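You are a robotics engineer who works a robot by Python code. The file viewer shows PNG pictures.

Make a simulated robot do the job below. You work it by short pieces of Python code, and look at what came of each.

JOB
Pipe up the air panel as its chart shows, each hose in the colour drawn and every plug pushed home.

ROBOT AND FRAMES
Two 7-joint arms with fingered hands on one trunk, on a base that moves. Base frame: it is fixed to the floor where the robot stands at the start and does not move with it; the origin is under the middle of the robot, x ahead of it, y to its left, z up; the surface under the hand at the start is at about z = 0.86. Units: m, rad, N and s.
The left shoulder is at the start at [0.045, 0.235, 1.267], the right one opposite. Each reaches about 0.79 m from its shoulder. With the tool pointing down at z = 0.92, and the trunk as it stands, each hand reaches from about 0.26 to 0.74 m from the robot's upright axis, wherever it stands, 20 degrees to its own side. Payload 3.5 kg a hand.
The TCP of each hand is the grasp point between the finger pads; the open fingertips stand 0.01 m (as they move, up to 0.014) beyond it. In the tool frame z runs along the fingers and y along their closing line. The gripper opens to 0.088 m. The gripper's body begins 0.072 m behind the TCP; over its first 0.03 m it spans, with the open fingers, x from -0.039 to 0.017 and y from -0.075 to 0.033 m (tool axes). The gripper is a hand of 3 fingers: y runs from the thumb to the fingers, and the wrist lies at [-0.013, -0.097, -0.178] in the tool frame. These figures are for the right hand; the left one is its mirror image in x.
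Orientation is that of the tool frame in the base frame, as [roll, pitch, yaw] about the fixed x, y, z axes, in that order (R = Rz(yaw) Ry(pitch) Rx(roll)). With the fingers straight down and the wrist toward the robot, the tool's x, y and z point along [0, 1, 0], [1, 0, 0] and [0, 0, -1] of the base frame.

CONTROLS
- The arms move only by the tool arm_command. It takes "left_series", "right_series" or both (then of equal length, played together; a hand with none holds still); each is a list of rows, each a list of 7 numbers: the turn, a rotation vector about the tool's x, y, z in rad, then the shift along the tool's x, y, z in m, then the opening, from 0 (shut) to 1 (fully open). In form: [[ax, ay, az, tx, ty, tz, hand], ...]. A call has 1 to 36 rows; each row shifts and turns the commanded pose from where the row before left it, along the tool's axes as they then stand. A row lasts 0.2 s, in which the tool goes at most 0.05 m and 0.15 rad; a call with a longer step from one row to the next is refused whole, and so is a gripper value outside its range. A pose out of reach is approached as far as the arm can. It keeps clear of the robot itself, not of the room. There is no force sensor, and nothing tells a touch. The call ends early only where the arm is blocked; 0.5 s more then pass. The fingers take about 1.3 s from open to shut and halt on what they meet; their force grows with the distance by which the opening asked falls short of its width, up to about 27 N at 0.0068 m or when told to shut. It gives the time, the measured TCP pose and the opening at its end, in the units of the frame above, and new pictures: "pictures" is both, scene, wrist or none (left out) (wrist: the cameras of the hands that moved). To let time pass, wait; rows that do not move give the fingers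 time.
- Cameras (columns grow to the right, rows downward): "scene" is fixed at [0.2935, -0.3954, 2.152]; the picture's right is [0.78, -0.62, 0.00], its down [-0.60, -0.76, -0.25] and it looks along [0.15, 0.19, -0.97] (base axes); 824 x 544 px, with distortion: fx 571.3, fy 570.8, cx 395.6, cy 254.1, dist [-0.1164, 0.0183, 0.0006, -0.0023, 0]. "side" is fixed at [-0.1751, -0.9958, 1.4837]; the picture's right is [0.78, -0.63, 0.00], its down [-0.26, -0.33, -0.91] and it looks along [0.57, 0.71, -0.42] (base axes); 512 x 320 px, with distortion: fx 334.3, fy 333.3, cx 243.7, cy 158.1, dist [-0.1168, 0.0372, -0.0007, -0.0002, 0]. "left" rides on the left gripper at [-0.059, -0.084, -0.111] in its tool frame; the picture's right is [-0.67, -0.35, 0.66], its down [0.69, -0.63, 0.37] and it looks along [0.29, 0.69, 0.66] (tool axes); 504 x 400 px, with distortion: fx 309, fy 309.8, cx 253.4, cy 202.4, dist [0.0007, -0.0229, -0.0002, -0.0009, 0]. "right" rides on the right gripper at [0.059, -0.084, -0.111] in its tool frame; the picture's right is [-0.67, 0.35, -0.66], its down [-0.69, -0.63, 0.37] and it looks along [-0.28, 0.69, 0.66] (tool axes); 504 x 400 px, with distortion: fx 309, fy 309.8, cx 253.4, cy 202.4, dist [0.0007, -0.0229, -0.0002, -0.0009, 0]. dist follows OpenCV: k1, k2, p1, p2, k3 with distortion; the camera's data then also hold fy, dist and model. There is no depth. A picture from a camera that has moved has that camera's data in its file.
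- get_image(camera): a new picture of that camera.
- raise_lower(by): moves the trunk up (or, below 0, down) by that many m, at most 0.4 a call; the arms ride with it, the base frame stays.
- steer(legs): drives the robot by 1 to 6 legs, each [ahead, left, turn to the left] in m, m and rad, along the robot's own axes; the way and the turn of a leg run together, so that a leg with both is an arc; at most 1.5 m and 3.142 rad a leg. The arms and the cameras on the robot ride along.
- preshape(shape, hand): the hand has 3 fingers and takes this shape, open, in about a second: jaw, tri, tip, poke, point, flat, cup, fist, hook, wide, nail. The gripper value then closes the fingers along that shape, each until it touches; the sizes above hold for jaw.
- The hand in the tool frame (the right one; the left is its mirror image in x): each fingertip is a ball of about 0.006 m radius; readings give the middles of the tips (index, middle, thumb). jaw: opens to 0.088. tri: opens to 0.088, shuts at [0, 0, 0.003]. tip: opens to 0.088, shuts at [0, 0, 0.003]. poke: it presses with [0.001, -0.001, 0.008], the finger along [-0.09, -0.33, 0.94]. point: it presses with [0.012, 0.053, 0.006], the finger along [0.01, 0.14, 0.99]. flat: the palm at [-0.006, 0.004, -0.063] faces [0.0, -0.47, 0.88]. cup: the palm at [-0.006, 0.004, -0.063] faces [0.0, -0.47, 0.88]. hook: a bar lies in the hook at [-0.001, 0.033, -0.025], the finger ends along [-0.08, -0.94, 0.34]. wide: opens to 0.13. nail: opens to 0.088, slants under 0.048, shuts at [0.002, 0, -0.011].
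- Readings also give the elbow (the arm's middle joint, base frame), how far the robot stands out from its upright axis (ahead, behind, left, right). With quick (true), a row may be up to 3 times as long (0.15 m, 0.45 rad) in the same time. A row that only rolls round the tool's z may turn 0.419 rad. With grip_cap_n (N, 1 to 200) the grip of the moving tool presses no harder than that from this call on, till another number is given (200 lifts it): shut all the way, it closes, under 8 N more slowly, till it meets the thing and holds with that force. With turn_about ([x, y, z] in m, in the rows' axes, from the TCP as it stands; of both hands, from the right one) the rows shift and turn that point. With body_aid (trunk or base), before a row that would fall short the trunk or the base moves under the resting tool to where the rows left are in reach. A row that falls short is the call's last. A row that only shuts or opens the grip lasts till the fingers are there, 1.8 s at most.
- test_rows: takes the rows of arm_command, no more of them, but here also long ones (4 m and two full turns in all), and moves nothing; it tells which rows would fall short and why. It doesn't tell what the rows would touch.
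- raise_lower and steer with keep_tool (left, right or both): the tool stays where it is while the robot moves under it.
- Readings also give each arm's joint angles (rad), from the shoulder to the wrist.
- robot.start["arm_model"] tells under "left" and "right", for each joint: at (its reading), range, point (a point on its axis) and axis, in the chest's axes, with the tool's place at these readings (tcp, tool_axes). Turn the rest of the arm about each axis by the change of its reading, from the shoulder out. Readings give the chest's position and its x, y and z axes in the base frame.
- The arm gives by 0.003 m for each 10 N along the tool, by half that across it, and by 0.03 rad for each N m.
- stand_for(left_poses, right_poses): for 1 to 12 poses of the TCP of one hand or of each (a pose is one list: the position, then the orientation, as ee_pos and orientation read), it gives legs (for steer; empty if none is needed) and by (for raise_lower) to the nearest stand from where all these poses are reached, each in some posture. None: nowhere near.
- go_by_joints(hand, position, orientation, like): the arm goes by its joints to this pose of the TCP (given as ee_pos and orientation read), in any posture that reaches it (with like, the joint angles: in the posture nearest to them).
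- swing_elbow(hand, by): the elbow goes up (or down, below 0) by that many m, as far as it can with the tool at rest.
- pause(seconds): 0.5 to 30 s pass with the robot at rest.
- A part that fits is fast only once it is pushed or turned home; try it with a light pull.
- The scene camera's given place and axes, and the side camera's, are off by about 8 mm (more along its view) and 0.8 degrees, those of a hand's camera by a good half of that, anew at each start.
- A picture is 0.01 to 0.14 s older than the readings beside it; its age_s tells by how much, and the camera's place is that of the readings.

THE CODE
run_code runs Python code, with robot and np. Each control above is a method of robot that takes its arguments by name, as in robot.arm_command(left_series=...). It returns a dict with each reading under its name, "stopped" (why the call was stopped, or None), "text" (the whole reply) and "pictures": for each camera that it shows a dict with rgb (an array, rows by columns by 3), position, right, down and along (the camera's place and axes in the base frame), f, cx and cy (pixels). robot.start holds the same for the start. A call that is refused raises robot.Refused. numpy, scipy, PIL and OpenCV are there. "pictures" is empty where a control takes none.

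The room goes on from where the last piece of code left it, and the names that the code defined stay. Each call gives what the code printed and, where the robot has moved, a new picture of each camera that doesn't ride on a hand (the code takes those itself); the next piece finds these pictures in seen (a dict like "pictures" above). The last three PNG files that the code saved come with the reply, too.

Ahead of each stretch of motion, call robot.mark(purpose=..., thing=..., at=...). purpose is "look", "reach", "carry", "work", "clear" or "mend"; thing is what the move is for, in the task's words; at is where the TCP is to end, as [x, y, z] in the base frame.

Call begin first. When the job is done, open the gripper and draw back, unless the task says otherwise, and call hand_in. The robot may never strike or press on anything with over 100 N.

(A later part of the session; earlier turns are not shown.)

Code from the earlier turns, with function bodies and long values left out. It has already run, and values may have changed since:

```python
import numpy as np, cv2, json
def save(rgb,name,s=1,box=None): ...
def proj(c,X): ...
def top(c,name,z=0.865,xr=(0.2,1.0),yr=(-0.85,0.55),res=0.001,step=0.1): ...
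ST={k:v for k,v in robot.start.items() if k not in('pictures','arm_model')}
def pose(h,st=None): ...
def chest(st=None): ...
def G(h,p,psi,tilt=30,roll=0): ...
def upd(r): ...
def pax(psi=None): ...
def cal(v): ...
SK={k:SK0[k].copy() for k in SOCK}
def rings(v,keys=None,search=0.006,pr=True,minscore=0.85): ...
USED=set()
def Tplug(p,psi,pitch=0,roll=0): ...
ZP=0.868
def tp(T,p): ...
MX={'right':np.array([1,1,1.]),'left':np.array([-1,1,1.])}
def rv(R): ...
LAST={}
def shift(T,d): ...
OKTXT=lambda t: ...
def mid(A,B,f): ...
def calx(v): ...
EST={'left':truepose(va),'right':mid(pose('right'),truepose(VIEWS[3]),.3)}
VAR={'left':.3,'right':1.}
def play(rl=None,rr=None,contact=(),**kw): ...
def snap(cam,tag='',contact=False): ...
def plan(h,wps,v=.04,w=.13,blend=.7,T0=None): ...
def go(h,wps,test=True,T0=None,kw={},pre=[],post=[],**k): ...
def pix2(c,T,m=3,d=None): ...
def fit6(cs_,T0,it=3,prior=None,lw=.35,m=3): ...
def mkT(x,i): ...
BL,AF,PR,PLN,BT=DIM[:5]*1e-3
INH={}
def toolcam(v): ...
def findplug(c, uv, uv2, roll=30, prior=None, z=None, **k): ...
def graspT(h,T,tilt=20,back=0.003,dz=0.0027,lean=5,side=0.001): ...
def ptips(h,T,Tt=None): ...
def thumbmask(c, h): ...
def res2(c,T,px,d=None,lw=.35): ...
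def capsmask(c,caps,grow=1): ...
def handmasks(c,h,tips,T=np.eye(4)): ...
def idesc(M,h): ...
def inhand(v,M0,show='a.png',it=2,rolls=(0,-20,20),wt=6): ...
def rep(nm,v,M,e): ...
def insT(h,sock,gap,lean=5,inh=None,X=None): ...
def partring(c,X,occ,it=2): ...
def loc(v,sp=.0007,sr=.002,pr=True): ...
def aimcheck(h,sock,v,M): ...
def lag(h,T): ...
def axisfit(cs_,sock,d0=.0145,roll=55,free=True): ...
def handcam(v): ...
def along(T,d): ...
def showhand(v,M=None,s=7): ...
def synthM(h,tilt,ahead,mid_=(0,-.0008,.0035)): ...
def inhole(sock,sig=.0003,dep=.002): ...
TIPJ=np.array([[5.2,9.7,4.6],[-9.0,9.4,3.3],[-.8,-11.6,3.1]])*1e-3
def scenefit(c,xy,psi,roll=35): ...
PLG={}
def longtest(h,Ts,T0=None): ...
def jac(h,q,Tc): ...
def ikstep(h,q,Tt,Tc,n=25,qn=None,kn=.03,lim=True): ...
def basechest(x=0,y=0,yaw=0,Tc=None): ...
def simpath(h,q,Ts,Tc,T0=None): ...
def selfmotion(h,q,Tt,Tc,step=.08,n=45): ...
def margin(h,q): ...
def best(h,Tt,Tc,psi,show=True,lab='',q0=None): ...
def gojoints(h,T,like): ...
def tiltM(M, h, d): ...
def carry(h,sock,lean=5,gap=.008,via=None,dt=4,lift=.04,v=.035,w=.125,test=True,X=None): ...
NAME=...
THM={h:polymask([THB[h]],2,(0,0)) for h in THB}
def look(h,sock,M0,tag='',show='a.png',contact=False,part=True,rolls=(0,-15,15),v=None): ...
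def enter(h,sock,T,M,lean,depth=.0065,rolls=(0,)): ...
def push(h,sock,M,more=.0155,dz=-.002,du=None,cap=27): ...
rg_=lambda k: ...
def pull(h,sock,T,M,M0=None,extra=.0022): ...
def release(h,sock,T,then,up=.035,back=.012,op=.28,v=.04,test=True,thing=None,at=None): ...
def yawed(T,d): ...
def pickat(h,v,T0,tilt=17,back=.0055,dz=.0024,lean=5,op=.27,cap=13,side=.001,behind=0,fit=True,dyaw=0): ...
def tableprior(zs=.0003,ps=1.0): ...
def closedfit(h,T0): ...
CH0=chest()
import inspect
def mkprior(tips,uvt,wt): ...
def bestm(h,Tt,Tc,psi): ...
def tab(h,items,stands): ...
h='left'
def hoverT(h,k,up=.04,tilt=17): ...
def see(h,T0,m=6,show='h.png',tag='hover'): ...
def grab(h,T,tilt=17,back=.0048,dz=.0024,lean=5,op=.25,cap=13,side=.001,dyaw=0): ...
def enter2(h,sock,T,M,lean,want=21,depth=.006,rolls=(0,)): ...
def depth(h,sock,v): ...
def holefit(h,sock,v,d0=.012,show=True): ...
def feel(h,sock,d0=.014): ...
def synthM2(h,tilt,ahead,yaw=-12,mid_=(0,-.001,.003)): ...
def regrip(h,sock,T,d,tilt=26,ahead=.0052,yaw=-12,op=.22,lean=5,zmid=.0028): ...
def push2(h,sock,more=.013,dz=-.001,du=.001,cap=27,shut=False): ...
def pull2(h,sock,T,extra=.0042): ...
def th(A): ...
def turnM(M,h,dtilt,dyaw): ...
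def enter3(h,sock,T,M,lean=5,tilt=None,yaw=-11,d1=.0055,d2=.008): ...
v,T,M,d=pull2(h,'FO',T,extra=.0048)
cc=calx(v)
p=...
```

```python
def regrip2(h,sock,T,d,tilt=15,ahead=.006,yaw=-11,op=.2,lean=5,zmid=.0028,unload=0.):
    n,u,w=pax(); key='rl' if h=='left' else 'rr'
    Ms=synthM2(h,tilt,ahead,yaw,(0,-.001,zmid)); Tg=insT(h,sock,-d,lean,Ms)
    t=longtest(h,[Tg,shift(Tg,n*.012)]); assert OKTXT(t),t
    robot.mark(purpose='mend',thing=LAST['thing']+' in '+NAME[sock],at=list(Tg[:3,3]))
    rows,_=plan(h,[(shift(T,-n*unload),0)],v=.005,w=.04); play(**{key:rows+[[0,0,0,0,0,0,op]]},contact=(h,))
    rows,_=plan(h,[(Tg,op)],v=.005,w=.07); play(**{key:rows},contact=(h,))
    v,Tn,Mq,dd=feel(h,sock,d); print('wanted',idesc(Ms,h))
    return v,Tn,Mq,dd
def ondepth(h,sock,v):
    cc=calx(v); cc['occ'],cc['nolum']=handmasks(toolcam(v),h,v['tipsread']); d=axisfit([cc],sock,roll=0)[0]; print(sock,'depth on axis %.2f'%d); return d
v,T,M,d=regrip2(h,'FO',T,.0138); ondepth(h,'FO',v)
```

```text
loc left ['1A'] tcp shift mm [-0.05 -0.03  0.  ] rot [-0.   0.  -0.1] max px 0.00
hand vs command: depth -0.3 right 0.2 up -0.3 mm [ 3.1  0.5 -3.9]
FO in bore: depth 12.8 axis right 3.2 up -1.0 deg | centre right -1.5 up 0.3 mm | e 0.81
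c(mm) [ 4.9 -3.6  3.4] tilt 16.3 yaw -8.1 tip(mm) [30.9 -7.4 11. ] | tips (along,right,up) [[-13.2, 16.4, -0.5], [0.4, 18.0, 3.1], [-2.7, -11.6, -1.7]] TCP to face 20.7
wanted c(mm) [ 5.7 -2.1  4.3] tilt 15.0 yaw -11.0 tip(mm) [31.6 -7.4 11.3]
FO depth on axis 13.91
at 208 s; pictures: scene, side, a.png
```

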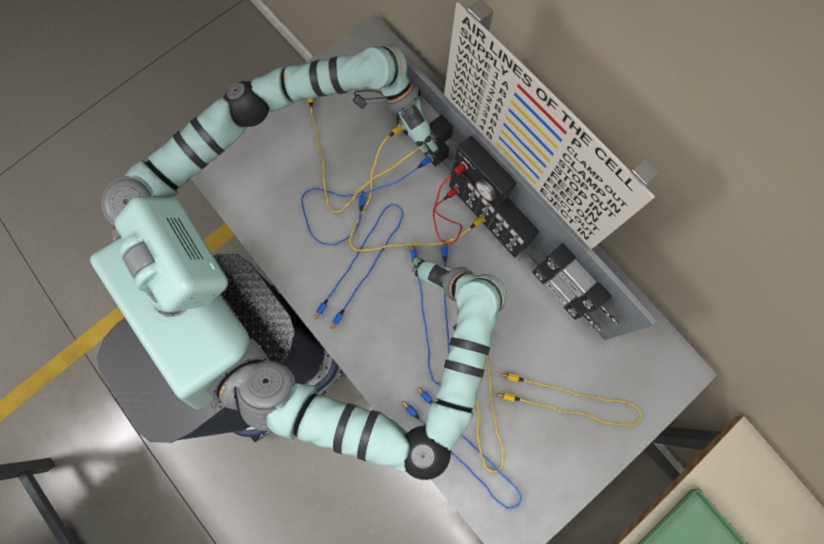

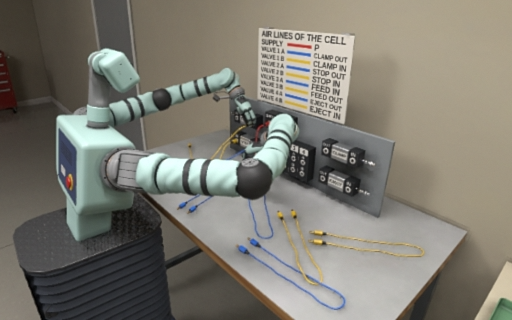

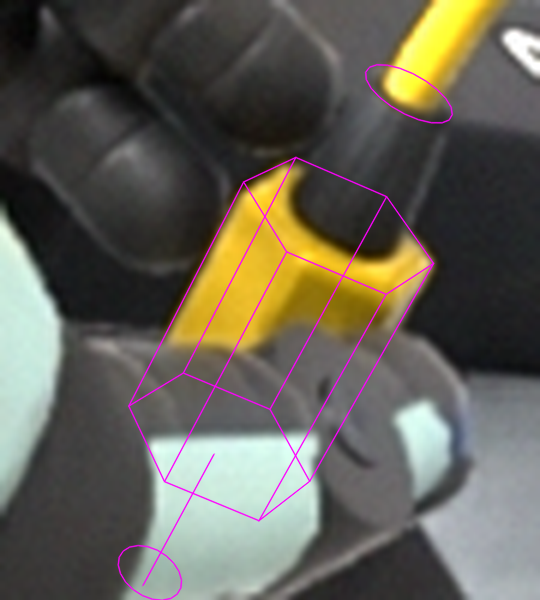

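```python
v,T,M,d=push2(h,'FO',more=.008,dz=-.0003,du=.001,shut=True); ondepth(h,'FO',v)
```

```text
loc left ['1A', '2A'] tcp shift mm [-0.94  0.53 -0.6 ] rot [ 0.3  1.  -1.5] max px 0.03
hand vs command: depth -5.2 right 1.2 up 1.0 mm [  1.9   2.9 -11. ]
FO in bore: depth 15.1 axis right -3.3 up -0.7 deg | centre right 1.1 up 0.3 mm | e 0.75
c(mm) [ 4.3 -1.1  4.4] tilt 15.2 yaw -14.9 tip(mm) [29.8 -8.1 11.3] | tips (along,right,up) [[-13.9, 9.0, -1.1], [1.9, 9.8, 3.2], [-4.9, -8.8, 0.0]] TCP to face 17.6
FO depth on axis 14.57
at 210 s; pictures: scene, side, a.png
```

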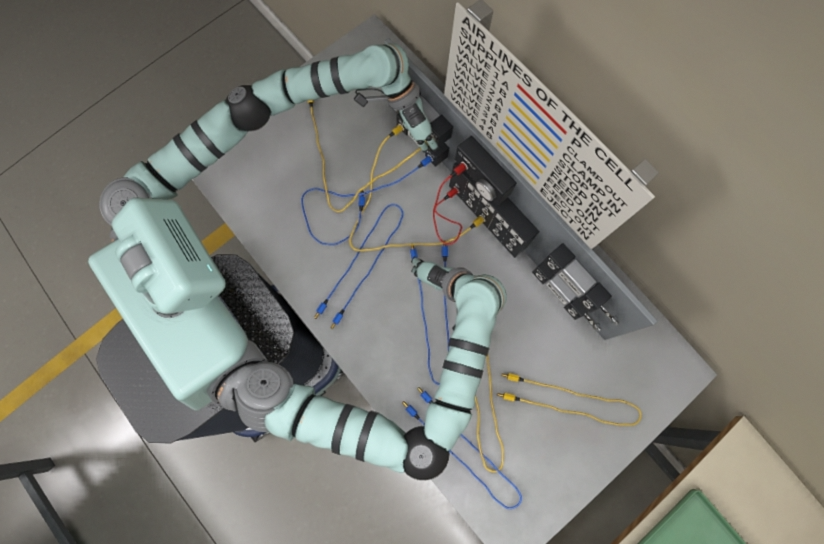

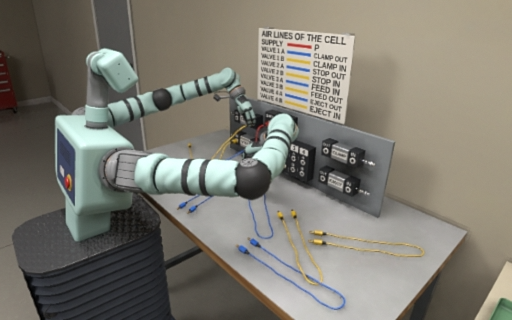

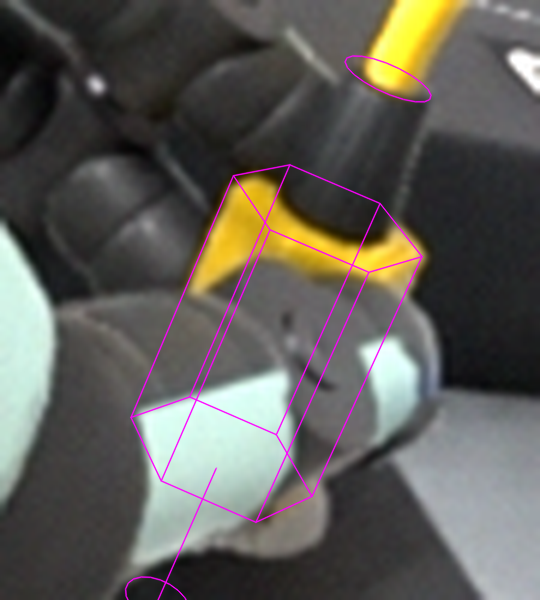

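```python
v,T,M,d=pull2(h,'FO',T,extra=.003); ondepth(h,'FO',v)
s=snap('scene'); top(cal(s),'top.png',ZP,(0.2,0.85),(-0.2,0.45),0.0007,0.05)
```

```text
loc left ['1A'] tcp shift mm [-0.1  -0.01 -0.05] rot [ 0.1  0.1 -0.1] max px 0.00
hand vs command: depth 0.4 right -0.2 up -0.1 mm [ 3.7 -0.1 -3.3]
FO in bore: depth 13.9 axis right -0.1 up -0.4 deg | centre right 0.0 up 0.3 mm | e 0.74
c(mm) [ 5.8 -1.9  4. ] tilt 15.4 yaw -11.3 tip(mm) [31.6 -7.3 11.1] | tips (along,right,up) [[-13.4, 8.5, -1.1], [0.6, 10.4, 2.5], [-3.9, -8.9, -0.9]] TCP to face 20.3
FO depth on axis 13.98
at 211 s; pictures: scene, side, a.png, top.png
```

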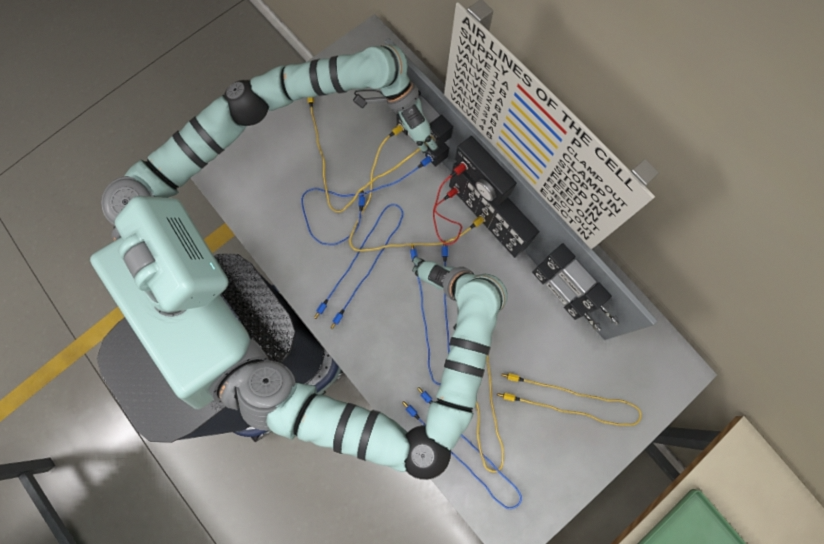

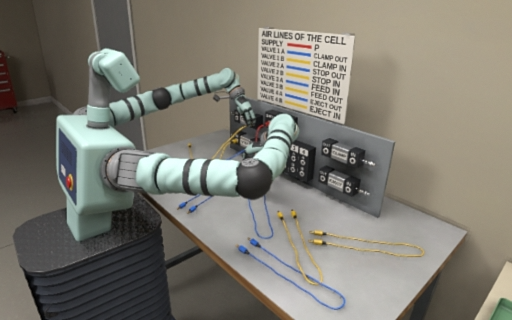

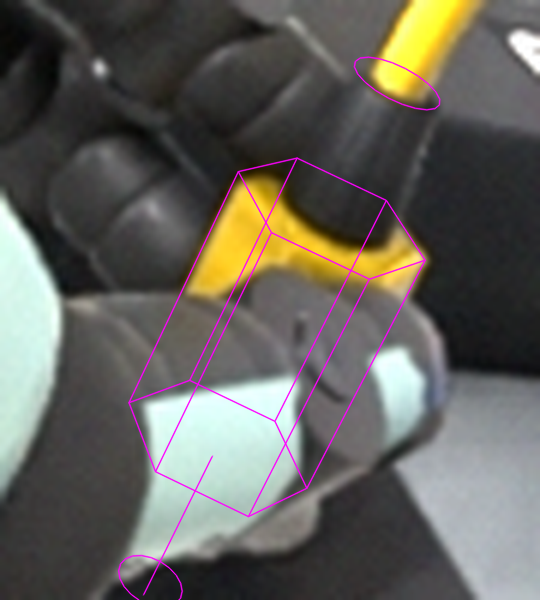

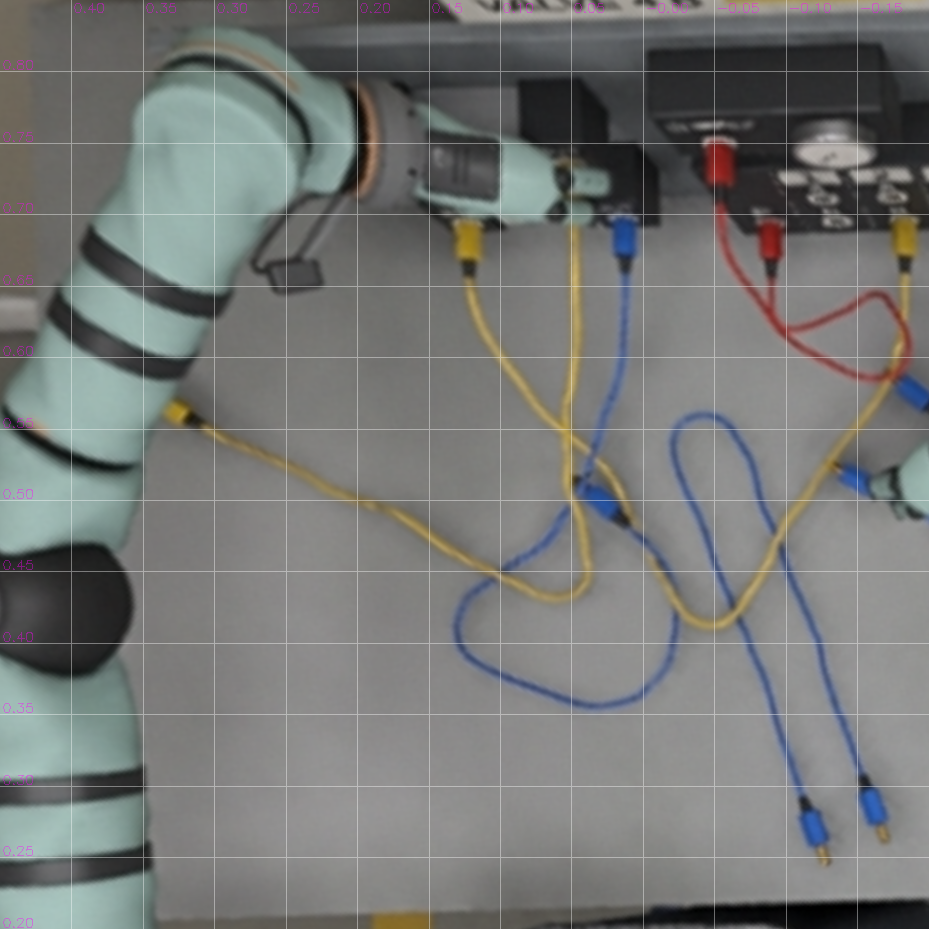

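```python
USED.add('FO')
def handballs(h,T):
    S=[]
    def cap(a,b,r0,r1,n=5):
        for f in np.linspace(0,1,n): S.append((tp(T,(np.array(a)*(1-f)+np.array(b)*f)*MX[h]),r0+(r1-r0)*f))
    cap([.005,.010,.004],[.008,.026,-.05],.006,.011,6); cap([-.009,.009,.003],[-.012,.026,-.05],.006,.011,6)   # fingers
    cap([0,-.012,.003],[-.001,-.022,-.02],.006,.009,3); cap([-.001,-.022,-.02],[-.002,-.027,-.06],.009,.017,4)  # thumb
    cap([-.008,.012,-.065],[-.011,-.035,-.105],.02,.03,4); cap([-.011,-.045,-.115],[-.013,-.075,-.15],.033,.036,3); cap([-.013,-.085,-.163],[-.013,-.097,-.178],.042,.044,2)
    S.append((tp(T,np.array([.062,-.09,-.117])*MX[h]),.018)); return S
def drawballs(c,S,box,s=4):
    im=cv2.resize(np.asarray(c['rgb'],np.uint8)[box[1]:box[3],box[0]:box[2]],None,fx=s,fy=s,interpolation=cv2.INTER_CUBIC).copy()
    for p,r in S:
        uv=proj(c,p)[0]; rr=r*c['f']/((p-c['position'])@c['along']); cv2.circle(im,tuple(((uv-box[:2]+.5)*s).astype(int)),int(rr*s),(255,0,255),1)
    return im
cs=cal(s); S=handballs('left',T)+handballs('right',EST['right'])
i1=drawballs(cs,S,np.array([330,30,460,170]),5); i2=drawballs(cs,S,np.array([400,220,530,360]),5)
save(np.hstack([i1,i2]),'b.png')
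sd_=cal(snap('side')); save(drawballs(sd_,S,np.array([190,55,310,170]),7),'c.png')
```

```text
at 211 s; pictures: b.png, c.png
```

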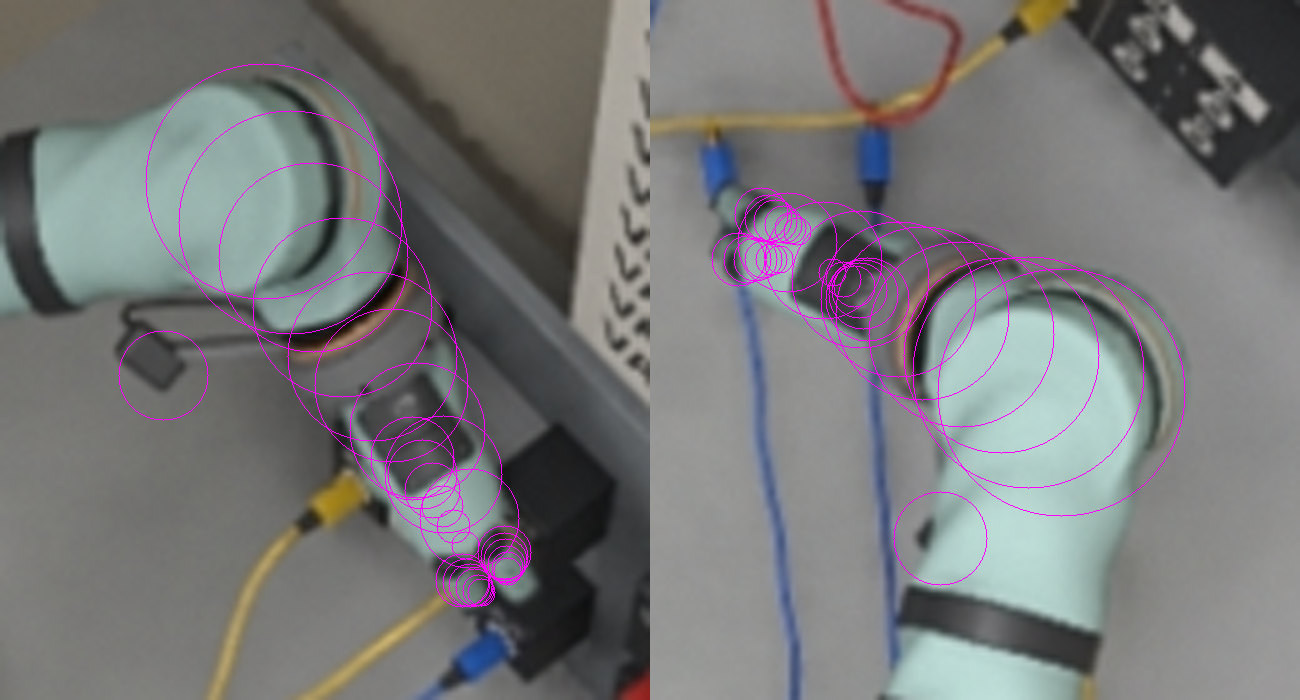

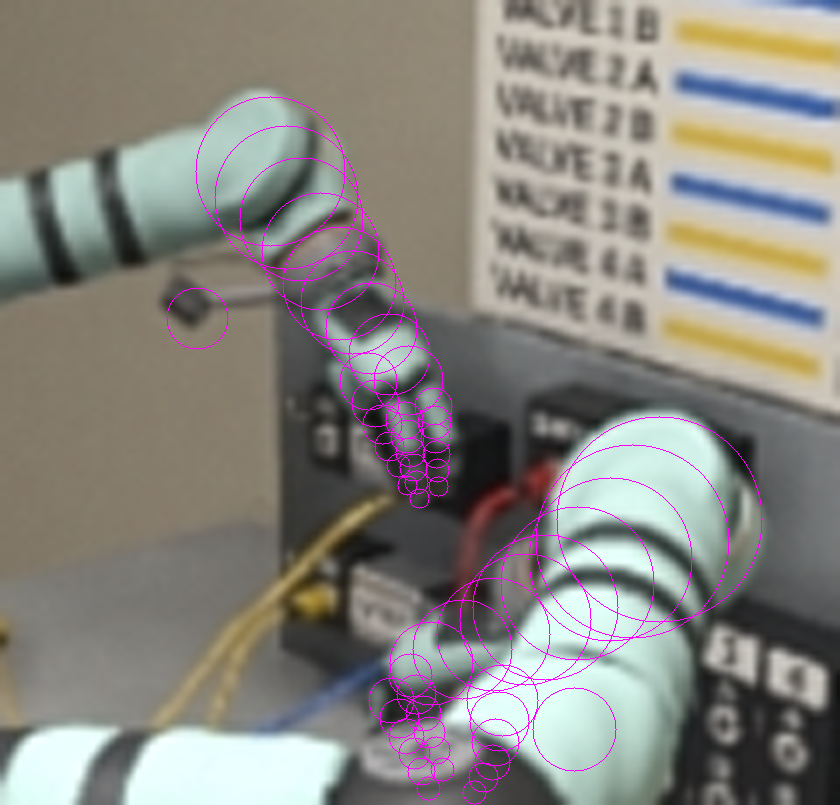

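```python
def PC(p): n,u,w=pax(); d=p-SK['P']; return np.array([d@n,d@u,d@w])
print({k:np.round(PC(SK[k]),4).tolist() for k in SK})
def boxd(p,lo,hi): return np.linalg.norm(np.maximum(0,np.maximum(np.array(lo)-p,p-np.array(hi))))
def clearance(h,T,used,skip=None):
    out={}
    for i,(pw,r) in enumerate(handballs(h,T)):
        p=PC(pw); tip=i in(0,1,6,7,12)
        def put(k,d): out[k]=min(out.get(k,1),d-r)
        if not tip:
            put('valves',boxd(p,[0,-.025,-.035],[.05,.205,.1])); put('supply',boxd(p,[0,-.025,.115],[.05,.11,.19]))
            for a,b in(('SI','SO'),('FI','FO'),('EO','EI'),('CO','CI')):
                A,B=PC(SK[a]),PC(SK[b]); put('cyl',boxd(p,[A[0],A[1]-.02,A[2]-.025],[.05,B[1]+.02,A[2]+.025]))
            put('back',.036-p[0]); g=np.hypot(p[1]-.072,p[2]-.158); put('gauge',np.hypot(max(0,g-.027),max(0,-.012-p[0])))
        for k in used:
            if k!=skip: A=PC(SK[k]); put('plugs',np.hypot(np.hypot(p[1]-A[1],p[2]-A[2]),max(0,A[0]-.032-p[0]))-.008)
    return out
def cltab(h,sock,used,tilts=(15,20,25,30),leans=(-8,0,5,12),yaw=-11):
    print(h,sock,'leans',leans)
    for t in tilts:
        row=[]
        for l in leans:
            o=clearance(h,insT(h,sock,-.017,l,synthM2(h,t,.004,yaw)),used,sock); k=min(o,key=o.get); row.append('%5.1f %-6s'%(o[k]*1e3,k))
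        print('  tilt',t,' '.join(row))
U=set(USED)
cltab('left','3B',U); cltab('right','1B',U|{'3B'}); cltab('left','1B',U|{'3B'}); cltab('left','4B',U|{'3B','1B'}); U2=U|{'3B','1B','4B'}
cltab('right','1A',U2); cltab('right','2A',U2|{'1A'}); cltab('right','2A',U2|{'1A','3A'}); cltab('left','2A',U2|{'1A','3A'}); cltab('left','3A',U2|{'4A'}); cltab('left','EI',U2); cltab('right','EO',U2); cltab('right','2B',{'P','SUP'},tilts=(23,),leans=(5,),yaw=-8)
```

```text
{'SUP': [0.0, 0.0049, 0.1497], 'P': [0.0, 0.0, 0.0], '1A': [0.0, 0.0449, 0.0459], '1B': [-0.0, 0.0449, -0.0], '2A': [-0.0, 0.0898, 0.0459], '2B': [-0.0, 0.0898, -0.0], '3A': [-0.0001, 0.1348, 0.0459], '3B': [-0.0, 0.1347, 0.0], '4A': [-0.0001, 0.1797, 0.0459], '4B': [-0.0001, 0.1797, 0.0], 'CO': [-0.0, 0.2727, 0.1227], 'CI': [-0.0, 0.3766, 0.1227], 'EO': [-0.0, 0.2726, 0.0179], 'EI': [-0.0, 0.3766, 0.0179], 'FO': [0.0, -0.0928, 0.1227], 'FI': [-0.0001, -0.1967, 0.1227], 'SO': [-0.0, -0.0928, 0.018], 'SI': [-0.0001, -0.1967, 0.0179]}
left 3B leans (-8, 0, 5, 12)
  tilt 15 -25.8 gauge  -25.8 gauge  -28.4 plugs  -45.1 plugs 
  tilt 20 -11.9 gauge  -13.7 plugs  -29.1 plugs  -36.9 plugs 
  tilt 25   1.6 gauge  -10.8 plugs  -21.4 plugs  -22.2 plugs 
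  tilt 30   9.0 valves  -3.5 plugs   -9.5 plugs   -6.9 plugs 
right 1B leans (-8, 0, 5, 12)
  tilt 15 -21.1 gauge  -13.4 gauge   -7.4 supply  -7.1 valves
  tilt 20  -9.0 gauge   -2.7 gauge    2.8 supply   2.5 valves
  tilt 25   2.3 gauge    8.1 valves   8.1 valves   7.7 plugs 
  tilt 30   9.0 valves   9.0 valves   9.0 valves   7.0 plugs 
left 1B leans (-8, 0, 5, 12)
  tilt 15 -33.6 plugs  -15.2 plugs   -9.0 cyl    -24.2 plugs 
  tilt 20 -29.4 plugs  -11.4 plugs   -4.7 plugs  -26.0 plugs 
  tilt 25 -19.4 plugs   -4.2 plugs   -4.0 plugs  -20.7 plugs 
  tilt 30  -8.0 plugs    5.2 plugs    0.3 plugs  -11.0 plugs 
left 4B leans (-8, 0, 5, 12)
  tilt 15 -17.9 gauge  -26.3 gauge  -26.3 gauge  -26.2 gauge 
  tilt 20  -8.3 gauge  -11.9 gauge  -11.9 gauge  -12.8 plugs 
  tilt 25   3.0 gauge    1.7 gauge    1.7 gauge   -6.8 plugs 
  tilt 30   9.1 valves   9.1 valves   9.1 valves   3.3 plugs 
right 1A leans (-8, 0, 5, 12)
  tilt 15 -19.5 gauge  -19.5 gauge  -19.2 gauge  -15.1 gauge 
  tilt 20  -9.6 gauge   -9.6 gauge   -9.1 gauge   -6.0 gauge 
  tilt 25   0.1 gauge    0.1 gauge    0.8 gauge    3.1 gauge 
  tilt 30   9.0 valves   9.0 valves   9.0 valves   9.0 valves
right 2A leans (-8, 0, 5, 12)
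  tilt 15 -12.9 gauge   -6.0 gauge   -1.5 gauge    2.7 supply
  tilt 20  -4.6 gauge    1.2 gauge    4.6 gauge    7.2 valves
  tilt 25   3.6 gauge    8.1 valves   8.1 valves   8.1 valves
  tilt 30   9.0 valves   9.0 valves   9.0 valves   9.0 valves
right 2A leans (-8, 0, 5, 12)
  tilt 15 -12.9 gauge   -6.0 gauge   -1.5 gauge    2.7 supply
  tilt 20  -4.6 gauge    1.2 gauge    4.6 gauge    7.2 valves
  tilt 25   3.6 gauge    8.1 valves   8.1 valves   7.7 plugs 
  tilt 30   9.0 valves   9.0 valves   9.0 valves   7.0 plugs 
left 2A leans (-8, 0, 5, 12)
  tilt 15 -19.5 gauge  -19.2 gauge  -16.9 gauge  -27.6 plugs 
  tilt 20  -9.6 gauge   -9.2 gauge  -18.5 plugs  -28.7 plugs 
  tilt 25   0.1 gauge   -8.0 plugs  -17.1 plugs  -23.0 plugs 
  tilt 30   9.0 valves  -5.2 plugs  -11.6 plugs  -14.2 plugs 
left 3A leans (-8, 0, 5, 12)
  tilt 15 -18.1 gauge  -20.3 gauge  -20.3 gauge  -20.3 gauge 
  tilt 20  -9.1 gauge   -9.5 gauge   -9.5 gauge  -13.5 plugs 
  tilt 25   0.2 gauge    0.2 gauge    0.2 gauge  -11.8 plugs 
  tilt 30   9.1 valves   9.1 valves   6.6 plugs   -6.2 plugs 
left EI leans (-8, 0, 5, 12)
  tilt 15  -7.5 cyl     -8.0 cyl     -8.4 cyl    -11.4 cyl   
  tilt 20   2.4 cyl      2.4 cyl      2.4 cyl      0.9 cyl   
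  tilt 25   8.1 cyl      8.1 cyl      8.1 cyl      8.1 cyl   
  tilt 30   9.0 cyl      9.0 cyl      9.0 cyl      9.0 cyl   
right EO leans (-8, 0, 5, 12)
  tilt 15  -7.5 cyl     -8.0 cyl     -8.3 cyl    -11.4 cyl   
  tilt 20   2.4 cyl      2.4 cyl      2.4 cyl      0.9 cyl   
  tilt 25   8.1 cyl      8.1 cyl      8.1 cyl      8.1 cyl   
  tilt 30   9.0 cyl      9.0 cyl      9.0 cyl      9.0 cyl   
right 2B leans (5,)
  tilt 23   7.6 valves
at 211 s; pictures: none, as the robot has not moved
```

```python
PLG['yB1']=Tplug(np.array([.564,.328,ZP]),np.radians(62),0,np.radians(35))
Hv=hoverT(h,'yB1',tilt=19)
def th(A):
    B=mid(A,Hv,.35); B[:3,3]=[.60,.09,1.075]; C=mid(A,Hv,.85); C[:3,3]=[.565,.28,.96]; return [(B,.24),(C,.24),(Hv,.24)]
release(h,'FO',T,th,op=.24,back=.008,thing='yellow hose plug',at=graspT(h,PLG['yB1'])[:3,3])
v,T,e=see(h,PLG['yB1'],m=9)
```

```text
left at [0.5642 0.3227 0.9103] err mm [ 1.43 -0.86 -0.63] mrad [-1.8  3.7 -3.2] open 0.0204 
  q [1.374, 1.58, -1.271, 2.026, 1.216, -0.899, 0.764] elbow [0.218, 0.5116, 1.1393] chest [0.0371, -0.0007, 1.0915]
plug c [0.564  0.3295 0.8685] yaw 59.1 pitch 0.3 roll 8.6 tip [0.5781 0.353  0.8687] e 0.64 moved 1.5 mm
at 216 s; pictures: scene, side, h.png
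```

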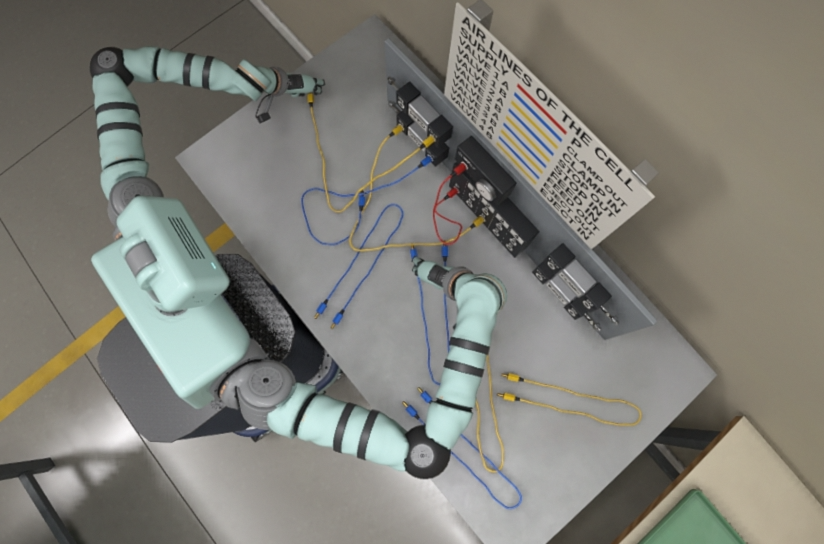

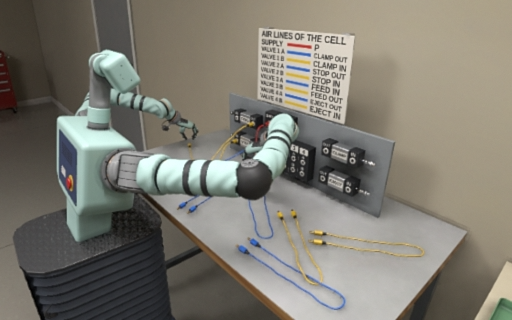

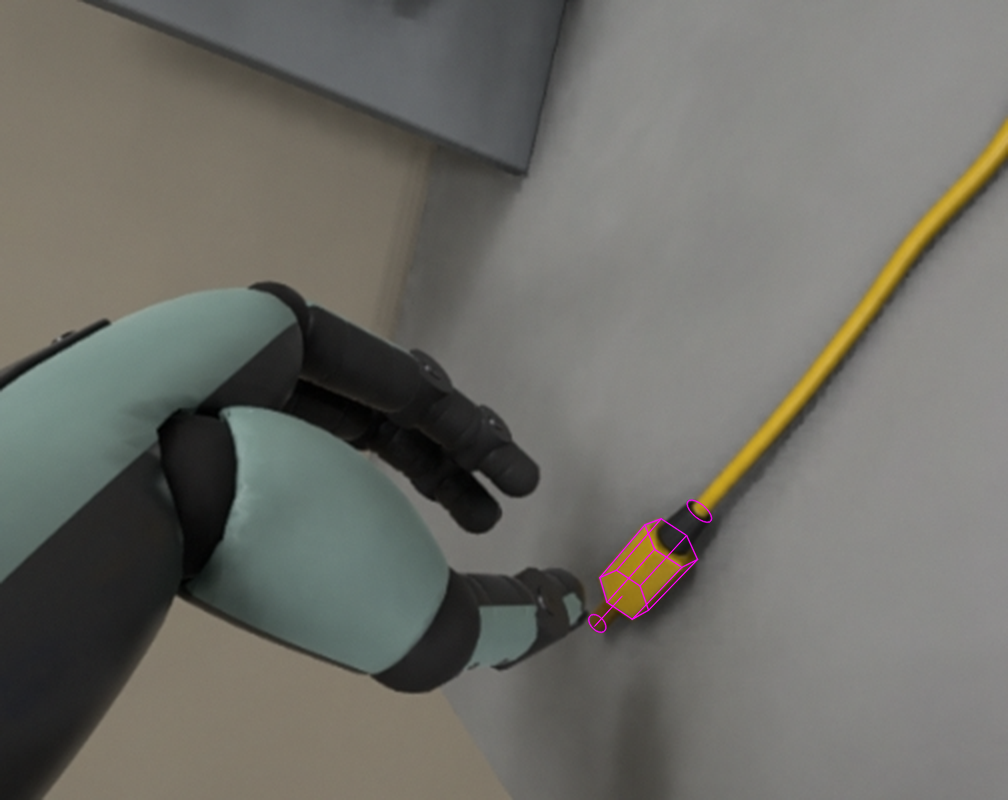

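```python
v1,M=grab(h,T,tilt=18,back=.005,dz=.0022,op=.24)
```

```text
left at [0.5612 0.3251 0.8721] err mm [-1.11  0.39  1.37] mrad [-1.3 -2.4  8.4] open 0.0204 
  q [1.312, 1.555, -1.323, 1.995, 1.094, -0.766, 0.749] elbow [0.2199, 0.5067, 1.1268] chest [0.0366, -0.0009, 1.0918]
closed c(mm) [ 4.3 -1.5  4.1] tilt 18.0 yaw 1.1 tip(mm) [30.3 -0.9 12.5] e 0.72 tips [[-8.6, -11.6, -2.4], [4.5, -10.5, 3.1], [-3.8, 10.0, -1.0]] c [0.5634 0.3299 0.8685] yaw 58.2 pitch 0.1 roll 10.9 
[[-0.0056, 0.0099, 0.0033], [0.0083, 0.0103, 0.0023], [0.0006, -0.0117, 0.0021]]
at 219 s; pictures: scene, side, a.png
```

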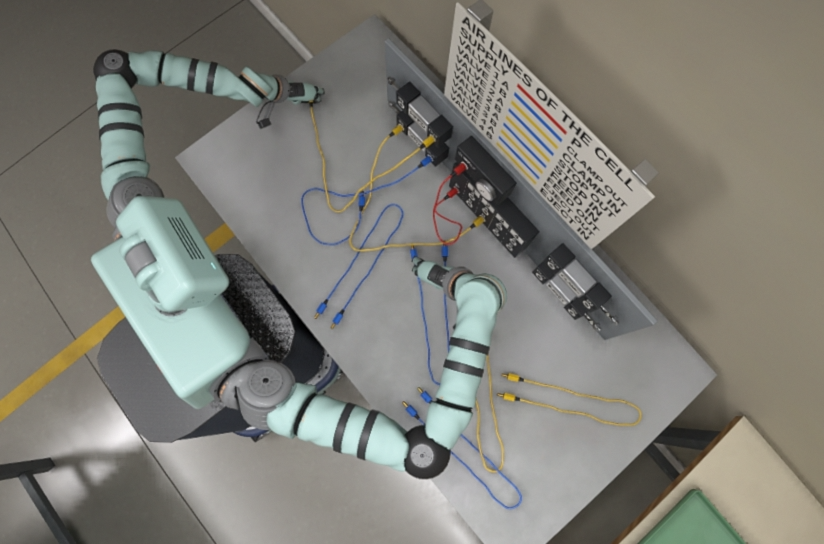

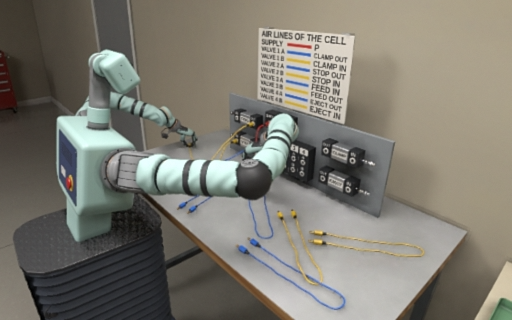

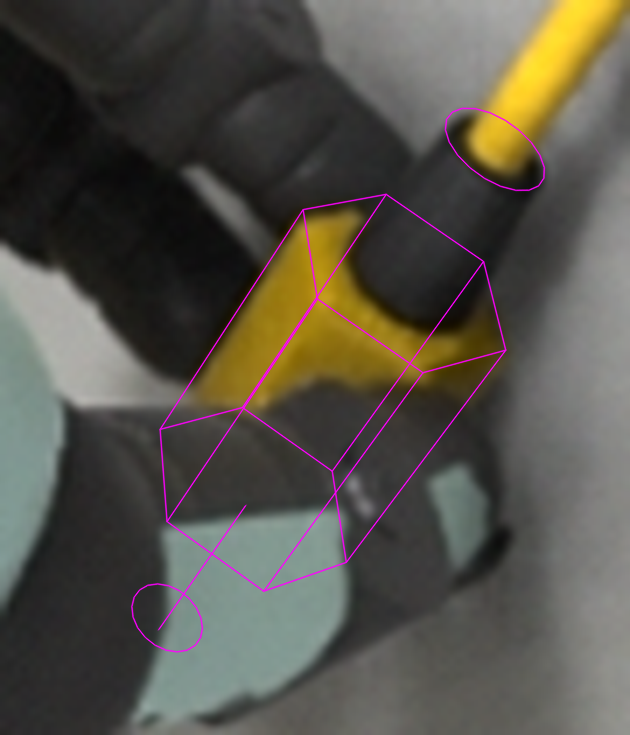

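```python
Cp=G(h,[.49,.075,1.04],2,22,0); A=shift(EST[h],[0,0,.035]); B=mid(A,Cp,.5); B[:3,3]=[.515,.21,1.0]
robot.mark(purpose='carry',thing=LAST['thing']+' to '+NAME['3B'],at=list(SK['3B']-[.016,0,0]))
r=go(h,[(A,0,.5),(B,0),(Cp,0)],v=.035,w=.125)
def drive(dy,dx=0):
    global CH0
    r=upd(robot.steer(legs=[[dx,dy,0]])); print(r['stopped'],ST['robot x, y, heading'])
    for k in('left','right'): EST[k]=pose(k); VAR[k]=1.
    CH0=chest(); return r
r=drive(-.27)
vl=snap(h,'afterdrive'); rings(vl,pr=False); Tl=loc(vl,.01,.02); print(np.round(Tl[:3,3]-vl['Tread'][:3,3],4),np.round(rv(Tl[:3,:3]@vl['Tread'][:3,:3].T),4)); save(vl['rgb'],'l.png')
vl['tipsread']=vl['tips']; vl['tips']=TIPJ*MX[h]; M,e,sd=inhand(vl,INH[h]); rep('in hand',vl,M,e)
```

```text
left at [0.4912 0.0754 1.0377] err mm [ 1.2  0.4 -2.3] mrad [-2.5  1.9  2.1] open 0.0095 
  q [1.785, 1.227, -1.168, 2.049, 2.023, -1.084, -0.082] elbow [0.3108, 0.4331, 1.1773] chest [0.0373, -0.0011, 1.0916]
None [0.0001, -0.2686, -0.003]
loc left ['3A', '3B'] tcp shift mm [-0.28  0.06 -0.71] rot [ 1.   0.5 -0.1] max px 0.00
[-0.0012 -0.0005 -0.0005] [ 0.0009 -0.0002  0.0005]
in hand c(mm) [ 4.6 -0.9  5.4] tilt 25.0 yaw 5.3 tip(mm) [29.2  1.6 16.9] e 0.84 tips [[-8.2, -11.4, -3.4], [4.1, -10.0, 3.8], [-5.3, 10.2, 0.4]] c [ 0.4975 -0.1955  1.036 ] yaw -3.2 pitch -3.0 roll 18.3
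at 225 s; pictures: scene, side, l.png, a.png
```

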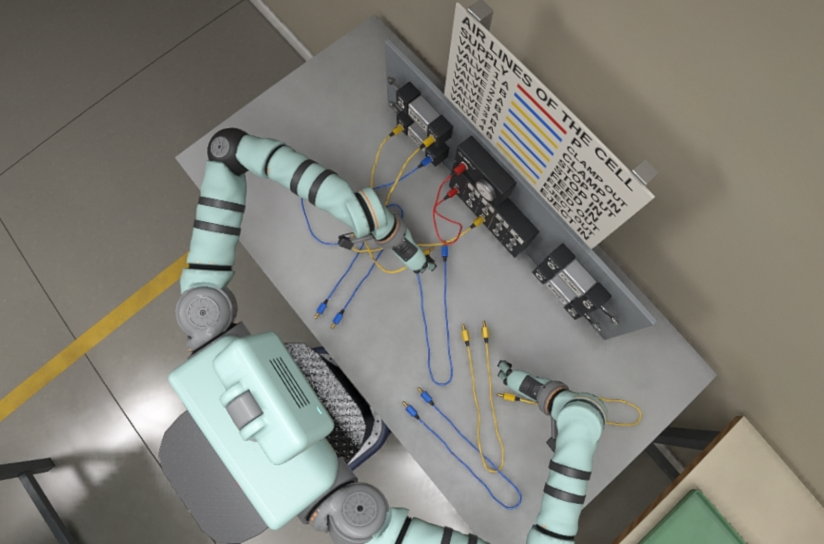

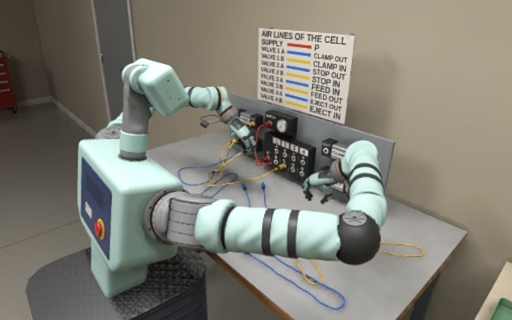

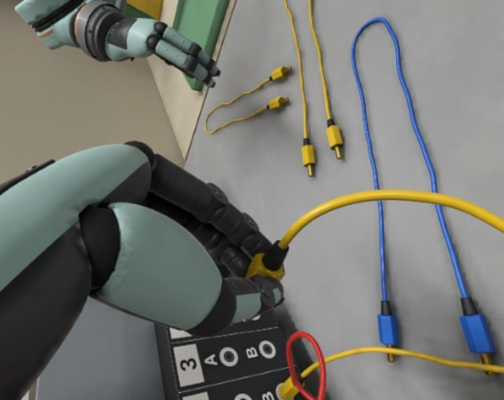

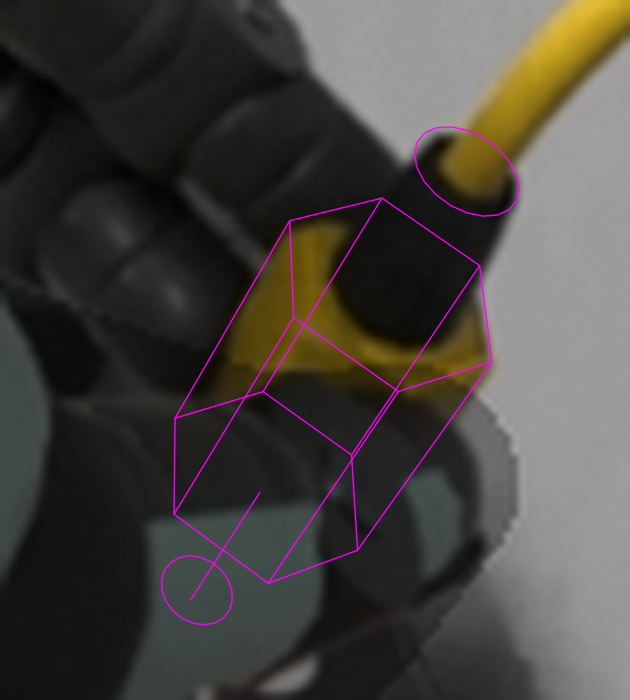

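```python
INH[h]=M; EST[h]=Tl; VAR[h]=.3
def clr(h,T,sock): o=clearance(h,T,USED,sock); return ' '.join('%s %.0f'%(k,x*1e3) for k,x in sorted(o.items(),key=lambda t:t[1])[:3])
print(clr(h,insT(h,'3B',.008,-8),'3B'),'|',clr(h,insT(h,'3B',-.0055,-8),'3B'),'|',clr(h,insT(h,'3B',-.018,-8,turnM(M,h,3,-16)),'3B'))
Mx=carry(h,'3B',lean=-8,via=[(.55,[.555,-.245,.985])],dt=0,lift=0)
v,T,M=look(h,'3B',Mx); save(v['rgb'],'l.png')
```

```text
plugs 21 valves 31 gauge 45 | valves 17 plugs 18 gauge 33 | valves 9 gauge 9 plugs 14
left at [ 0.6385 -0.2391  0.9253] err mm [-0.95  0.76 -0.49] mrad [-2.5  4.  -1.9] open 0.009 
  q [1.686, 0.752, -1.29, 1.408, 1.766, -1.059, -0.29] elbow [0.3834, 0.0549, 1.1119] chest [0.038, -0.2706, 1.0921]
loc left ['EI'] tcp shift mm [-0.17  0.09 -0.53] rot [ 0.8  0.5 -0.2] max px 0.01
in hand c(mm) [ 5.2 -0.6  5.7] tilt 24.8 yaw 6.2 tip(mm) [29.8  2.3 17.1] e 0.82 tips [[-8.7, -10.7, -4.9], [3.6, -10.1, 2.4], [-6.2, 10.2, 1.9]] c [ 0.6461 -0.2378  0.9231] yaw 0.6 pitch 0.0 roll 26.1 
3B: tip depth -7.7 right 0.5 up -0.6 mm | axis right 1.0 up -0.0 deg
at 227 s; pictures: scene, side, a.png, l.png
```

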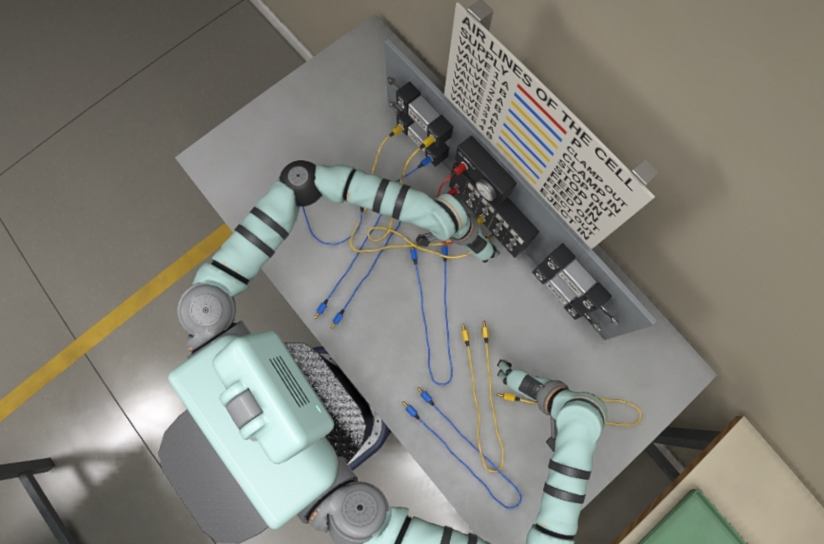

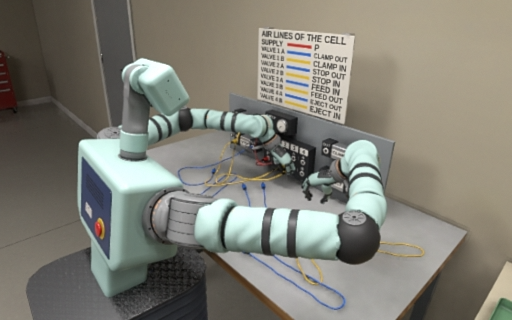

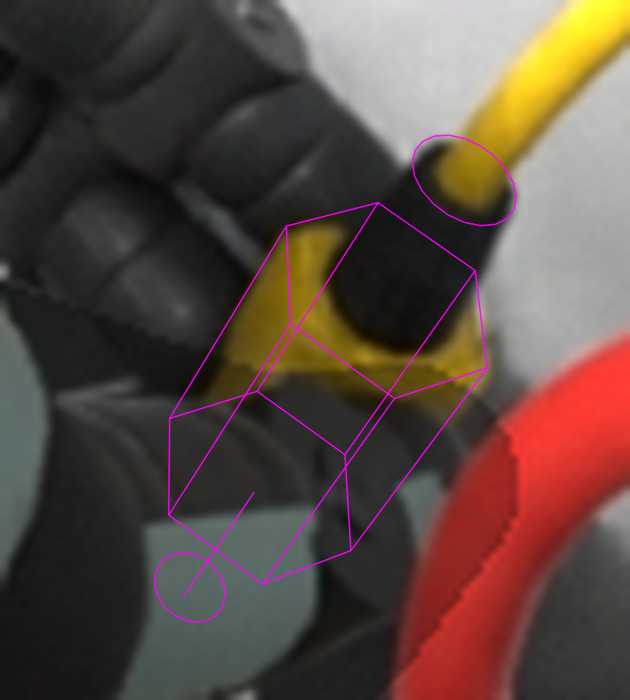

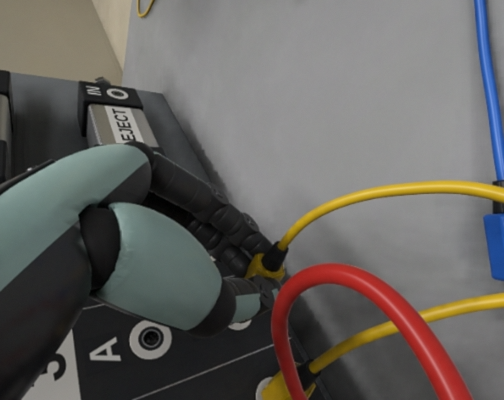

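```python
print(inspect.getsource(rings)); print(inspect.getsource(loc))
def colourmask(c):
    I=np.asarray(c['rgb'],float); s=(I.max(2)-I.min(2))/(I.max(2)+20); return cv2.dilate((s>.3).astype(np.uint8),np.ones((5,5),np.uint8))>0
def morerings(v,pr=True):
    h=v['cam']; c=calx(v); occ=THM[h]|colourmask(c); H,W=c['rgb'].shape[:2]; v.setdefault('rw',{})
    for k in SK:
        if k in v['rings'] or k in USED: continue
        d=SK[k]-c['position']
        if d@c['along']<.05 or np.linalg.norm(d)>.26: continue
        uv=proj(c,SK[k])[0]
        if not(8<uv[0]<W-8 and 8<uv[1]<H-8): continue
        p=partring(c,SK[k],occ)
        if p and p['rms']<.11 and p['frac']>.3 and np.linalg.norm(p['X']-SK[k])<.003:
            v['rings'][k]=p['uv']; v['rw'][k]=.7 if p['frac']>.8 else .35
        if pr and p: print(' ',k,np.round((p['X']-SK[k])@np.array(pax()).T*1e3,2)[1:],'rms %.2f frac %.2f'%(p['rms'],p['frac']),k in v['rings'])
morerings(v); T=loc(v,.0008,.002); aimcheck(h,'3B',v,M)
```

```text
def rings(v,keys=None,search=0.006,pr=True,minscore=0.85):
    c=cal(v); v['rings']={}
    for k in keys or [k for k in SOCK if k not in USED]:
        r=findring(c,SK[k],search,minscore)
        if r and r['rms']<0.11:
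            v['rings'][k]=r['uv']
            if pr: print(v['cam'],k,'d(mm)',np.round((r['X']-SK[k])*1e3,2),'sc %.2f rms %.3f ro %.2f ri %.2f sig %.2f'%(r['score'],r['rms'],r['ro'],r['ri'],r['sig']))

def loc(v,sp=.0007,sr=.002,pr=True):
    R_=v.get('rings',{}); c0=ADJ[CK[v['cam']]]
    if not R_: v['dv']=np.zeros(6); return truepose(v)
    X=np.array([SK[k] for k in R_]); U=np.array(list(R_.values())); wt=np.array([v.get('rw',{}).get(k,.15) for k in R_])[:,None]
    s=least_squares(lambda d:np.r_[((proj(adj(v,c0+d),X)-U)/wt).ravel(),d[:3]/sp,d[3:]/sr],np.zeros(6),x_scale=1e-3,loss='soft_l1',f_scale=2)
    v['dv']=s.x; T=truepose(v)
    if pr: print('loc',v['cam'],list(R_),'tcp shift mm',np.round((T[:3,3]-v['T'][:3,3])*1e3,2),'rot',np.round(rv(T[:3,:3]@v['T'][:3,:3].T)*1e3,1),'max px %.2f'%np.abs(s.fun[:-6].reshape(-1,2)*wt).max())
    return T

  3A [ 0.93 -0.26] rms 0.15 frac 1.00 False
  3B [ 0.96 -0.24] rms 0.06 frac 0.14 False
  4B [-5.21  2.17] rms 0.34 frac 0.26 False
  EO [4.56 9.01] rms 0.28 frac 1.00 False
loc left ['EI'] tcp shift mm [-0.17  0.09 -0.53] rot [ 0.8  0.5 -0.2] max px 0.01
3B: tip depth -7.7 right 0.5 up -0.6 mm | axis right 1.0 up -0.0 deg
at 227 s; pictures: none, as the robot has not moved
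```

```python
def morerings(v,pr=False):
    h=v['cam']; c=calx(v); occ=THM[h]|colourmask(c); H,W=c['rgb'].shape[:2]; v.setdefault('rw',{})
    for k in SK:
        if k in v['rings'] or k in USED: continue
        d=SK[k]-c['position']
        if d@c['along']<.05 or np.linalg.norm(d)>.26: continue
        uv=proj(c,SK[k])[0]
        if not(8<uv[0]<W-8 and 8<uv[1]<H-8): continue
        p=partring(c,SK[k],occ)
        if p and ((p['rms']<.1 and p['frac']>.2) or (p['rms']<.17 and p['frac']>.9)) and np.linalg.norm(p['X']-SK[k])<.003:
            v['rings'][k]=p['uv']; v['rw'][k]=.35
        if pr and p: print(' ',k,np.round((p['X']-SK[k])@np.array(pax()).T*1e3,2)[1:],'rms %.2f frac %.2f'%(p['rms'],p['frac']),k in v['rings'])
_handmasks=handmasks
def handmasks(c,h,tips,T=np.eye(4)):
    a,b=_handmasks(c,h,tips,T); I=np.asarray(c['rgb'],float)
    if LAST.get('maskred',True): a=a|(cv2.dilate(((I[...,0]>1.7*I[...,1]+10)&(I[...,0]>1.7*I[...,2])).astype(np.uint8),np.ones((5,5),np.uint8))>0)
    return a,b
def feel(h,sock,d0=.014):
    v=snap(h,sock,True); v['tipsread']=v['tips']; v['tips']=TIPJ*MX[h]; rings(v,pr=False); loc(v,.002,.005,pr=False); morerings(v); T=loc(v,.002,.005); lag(h,T)
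    Tq,d=holefit(h,sock,v,d0); M=np.linalg.inv(T)@Tq; n,u,w=pax()
    print(idesc(M,h),'| tips (along,right,up)',[np.round((tp(T,p)-Tq[:3,3])@np.array([n,u,w]).T*1e3,1).tolist() for p in v['tipsread']],'TCP to face %.1f'%((SK[sock]-T[:3,3])@n*1e3)); return v,T,M,d
def look2(h,sock,M0,rolls=(0,-15,15)):
    v=snap(h,sock); v['tipsread']=v['tips']; v['tips']=TIPJ*MX[h]; rings(v,pr=False); loc(v,.001,.0025,pr=False); morerings(v); T=loc(v,.001,.0025)
    M,e,sd=inhand(v,M0,'a.png',rolls=rolls); rep('in hand',v,M,e); aimcheck(h,sock,v,M); save(v['rgb'],'w.png'); return v,T,M
morerings(v); T=loc(v,.001,.0025); aimcheck(h,'3B',v,M)
v,T,M,d=enter3(h,'3B',T,M,lean=-8,tilt=28,yaw=-9)
```

```text
loc left ['EI', '3A'] tcp shift mm [-0.52  1.15 -0.2 ] rot [ 1.3  0.4 -0.8] max px 0.09
3B: tip depth -8.0 right -0.6 up -0.2 mm | axis right 1.1 up -0.0 deg
aim c(mm) [ 5.  -2.1  5.9] tilt 28.0 yaw -9.0 tip(mm) [28.8 -6.4 18.6]
loc left ['EI'] tcp shift mm [ 0.39  0.32 -0.37] rot [0.7 0.1 0.8] max px 0.00
hand vs command: depth -0.2 right -0.6 up 0.7 mm [-3.  -3.9  5.2]
3B in bore: depth 6.3 axis right 2.5 up 3.2 deg | centre right -0.1 up -0.5 mm | e 0.86
c(mm) [ 3.3 -1.2  6.3] tilt 24.7 yaw -6.6 tip(mm) [27.9 -4.3 17.6] | tips (along,right,up) [[-10.4, 8.7, -2.2], [3.5, 10.6, 4.9], [-4.3, -11.4, 3.6]] TCP to face 26.9
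at 229 s; pictures: scene, side, a.png
```

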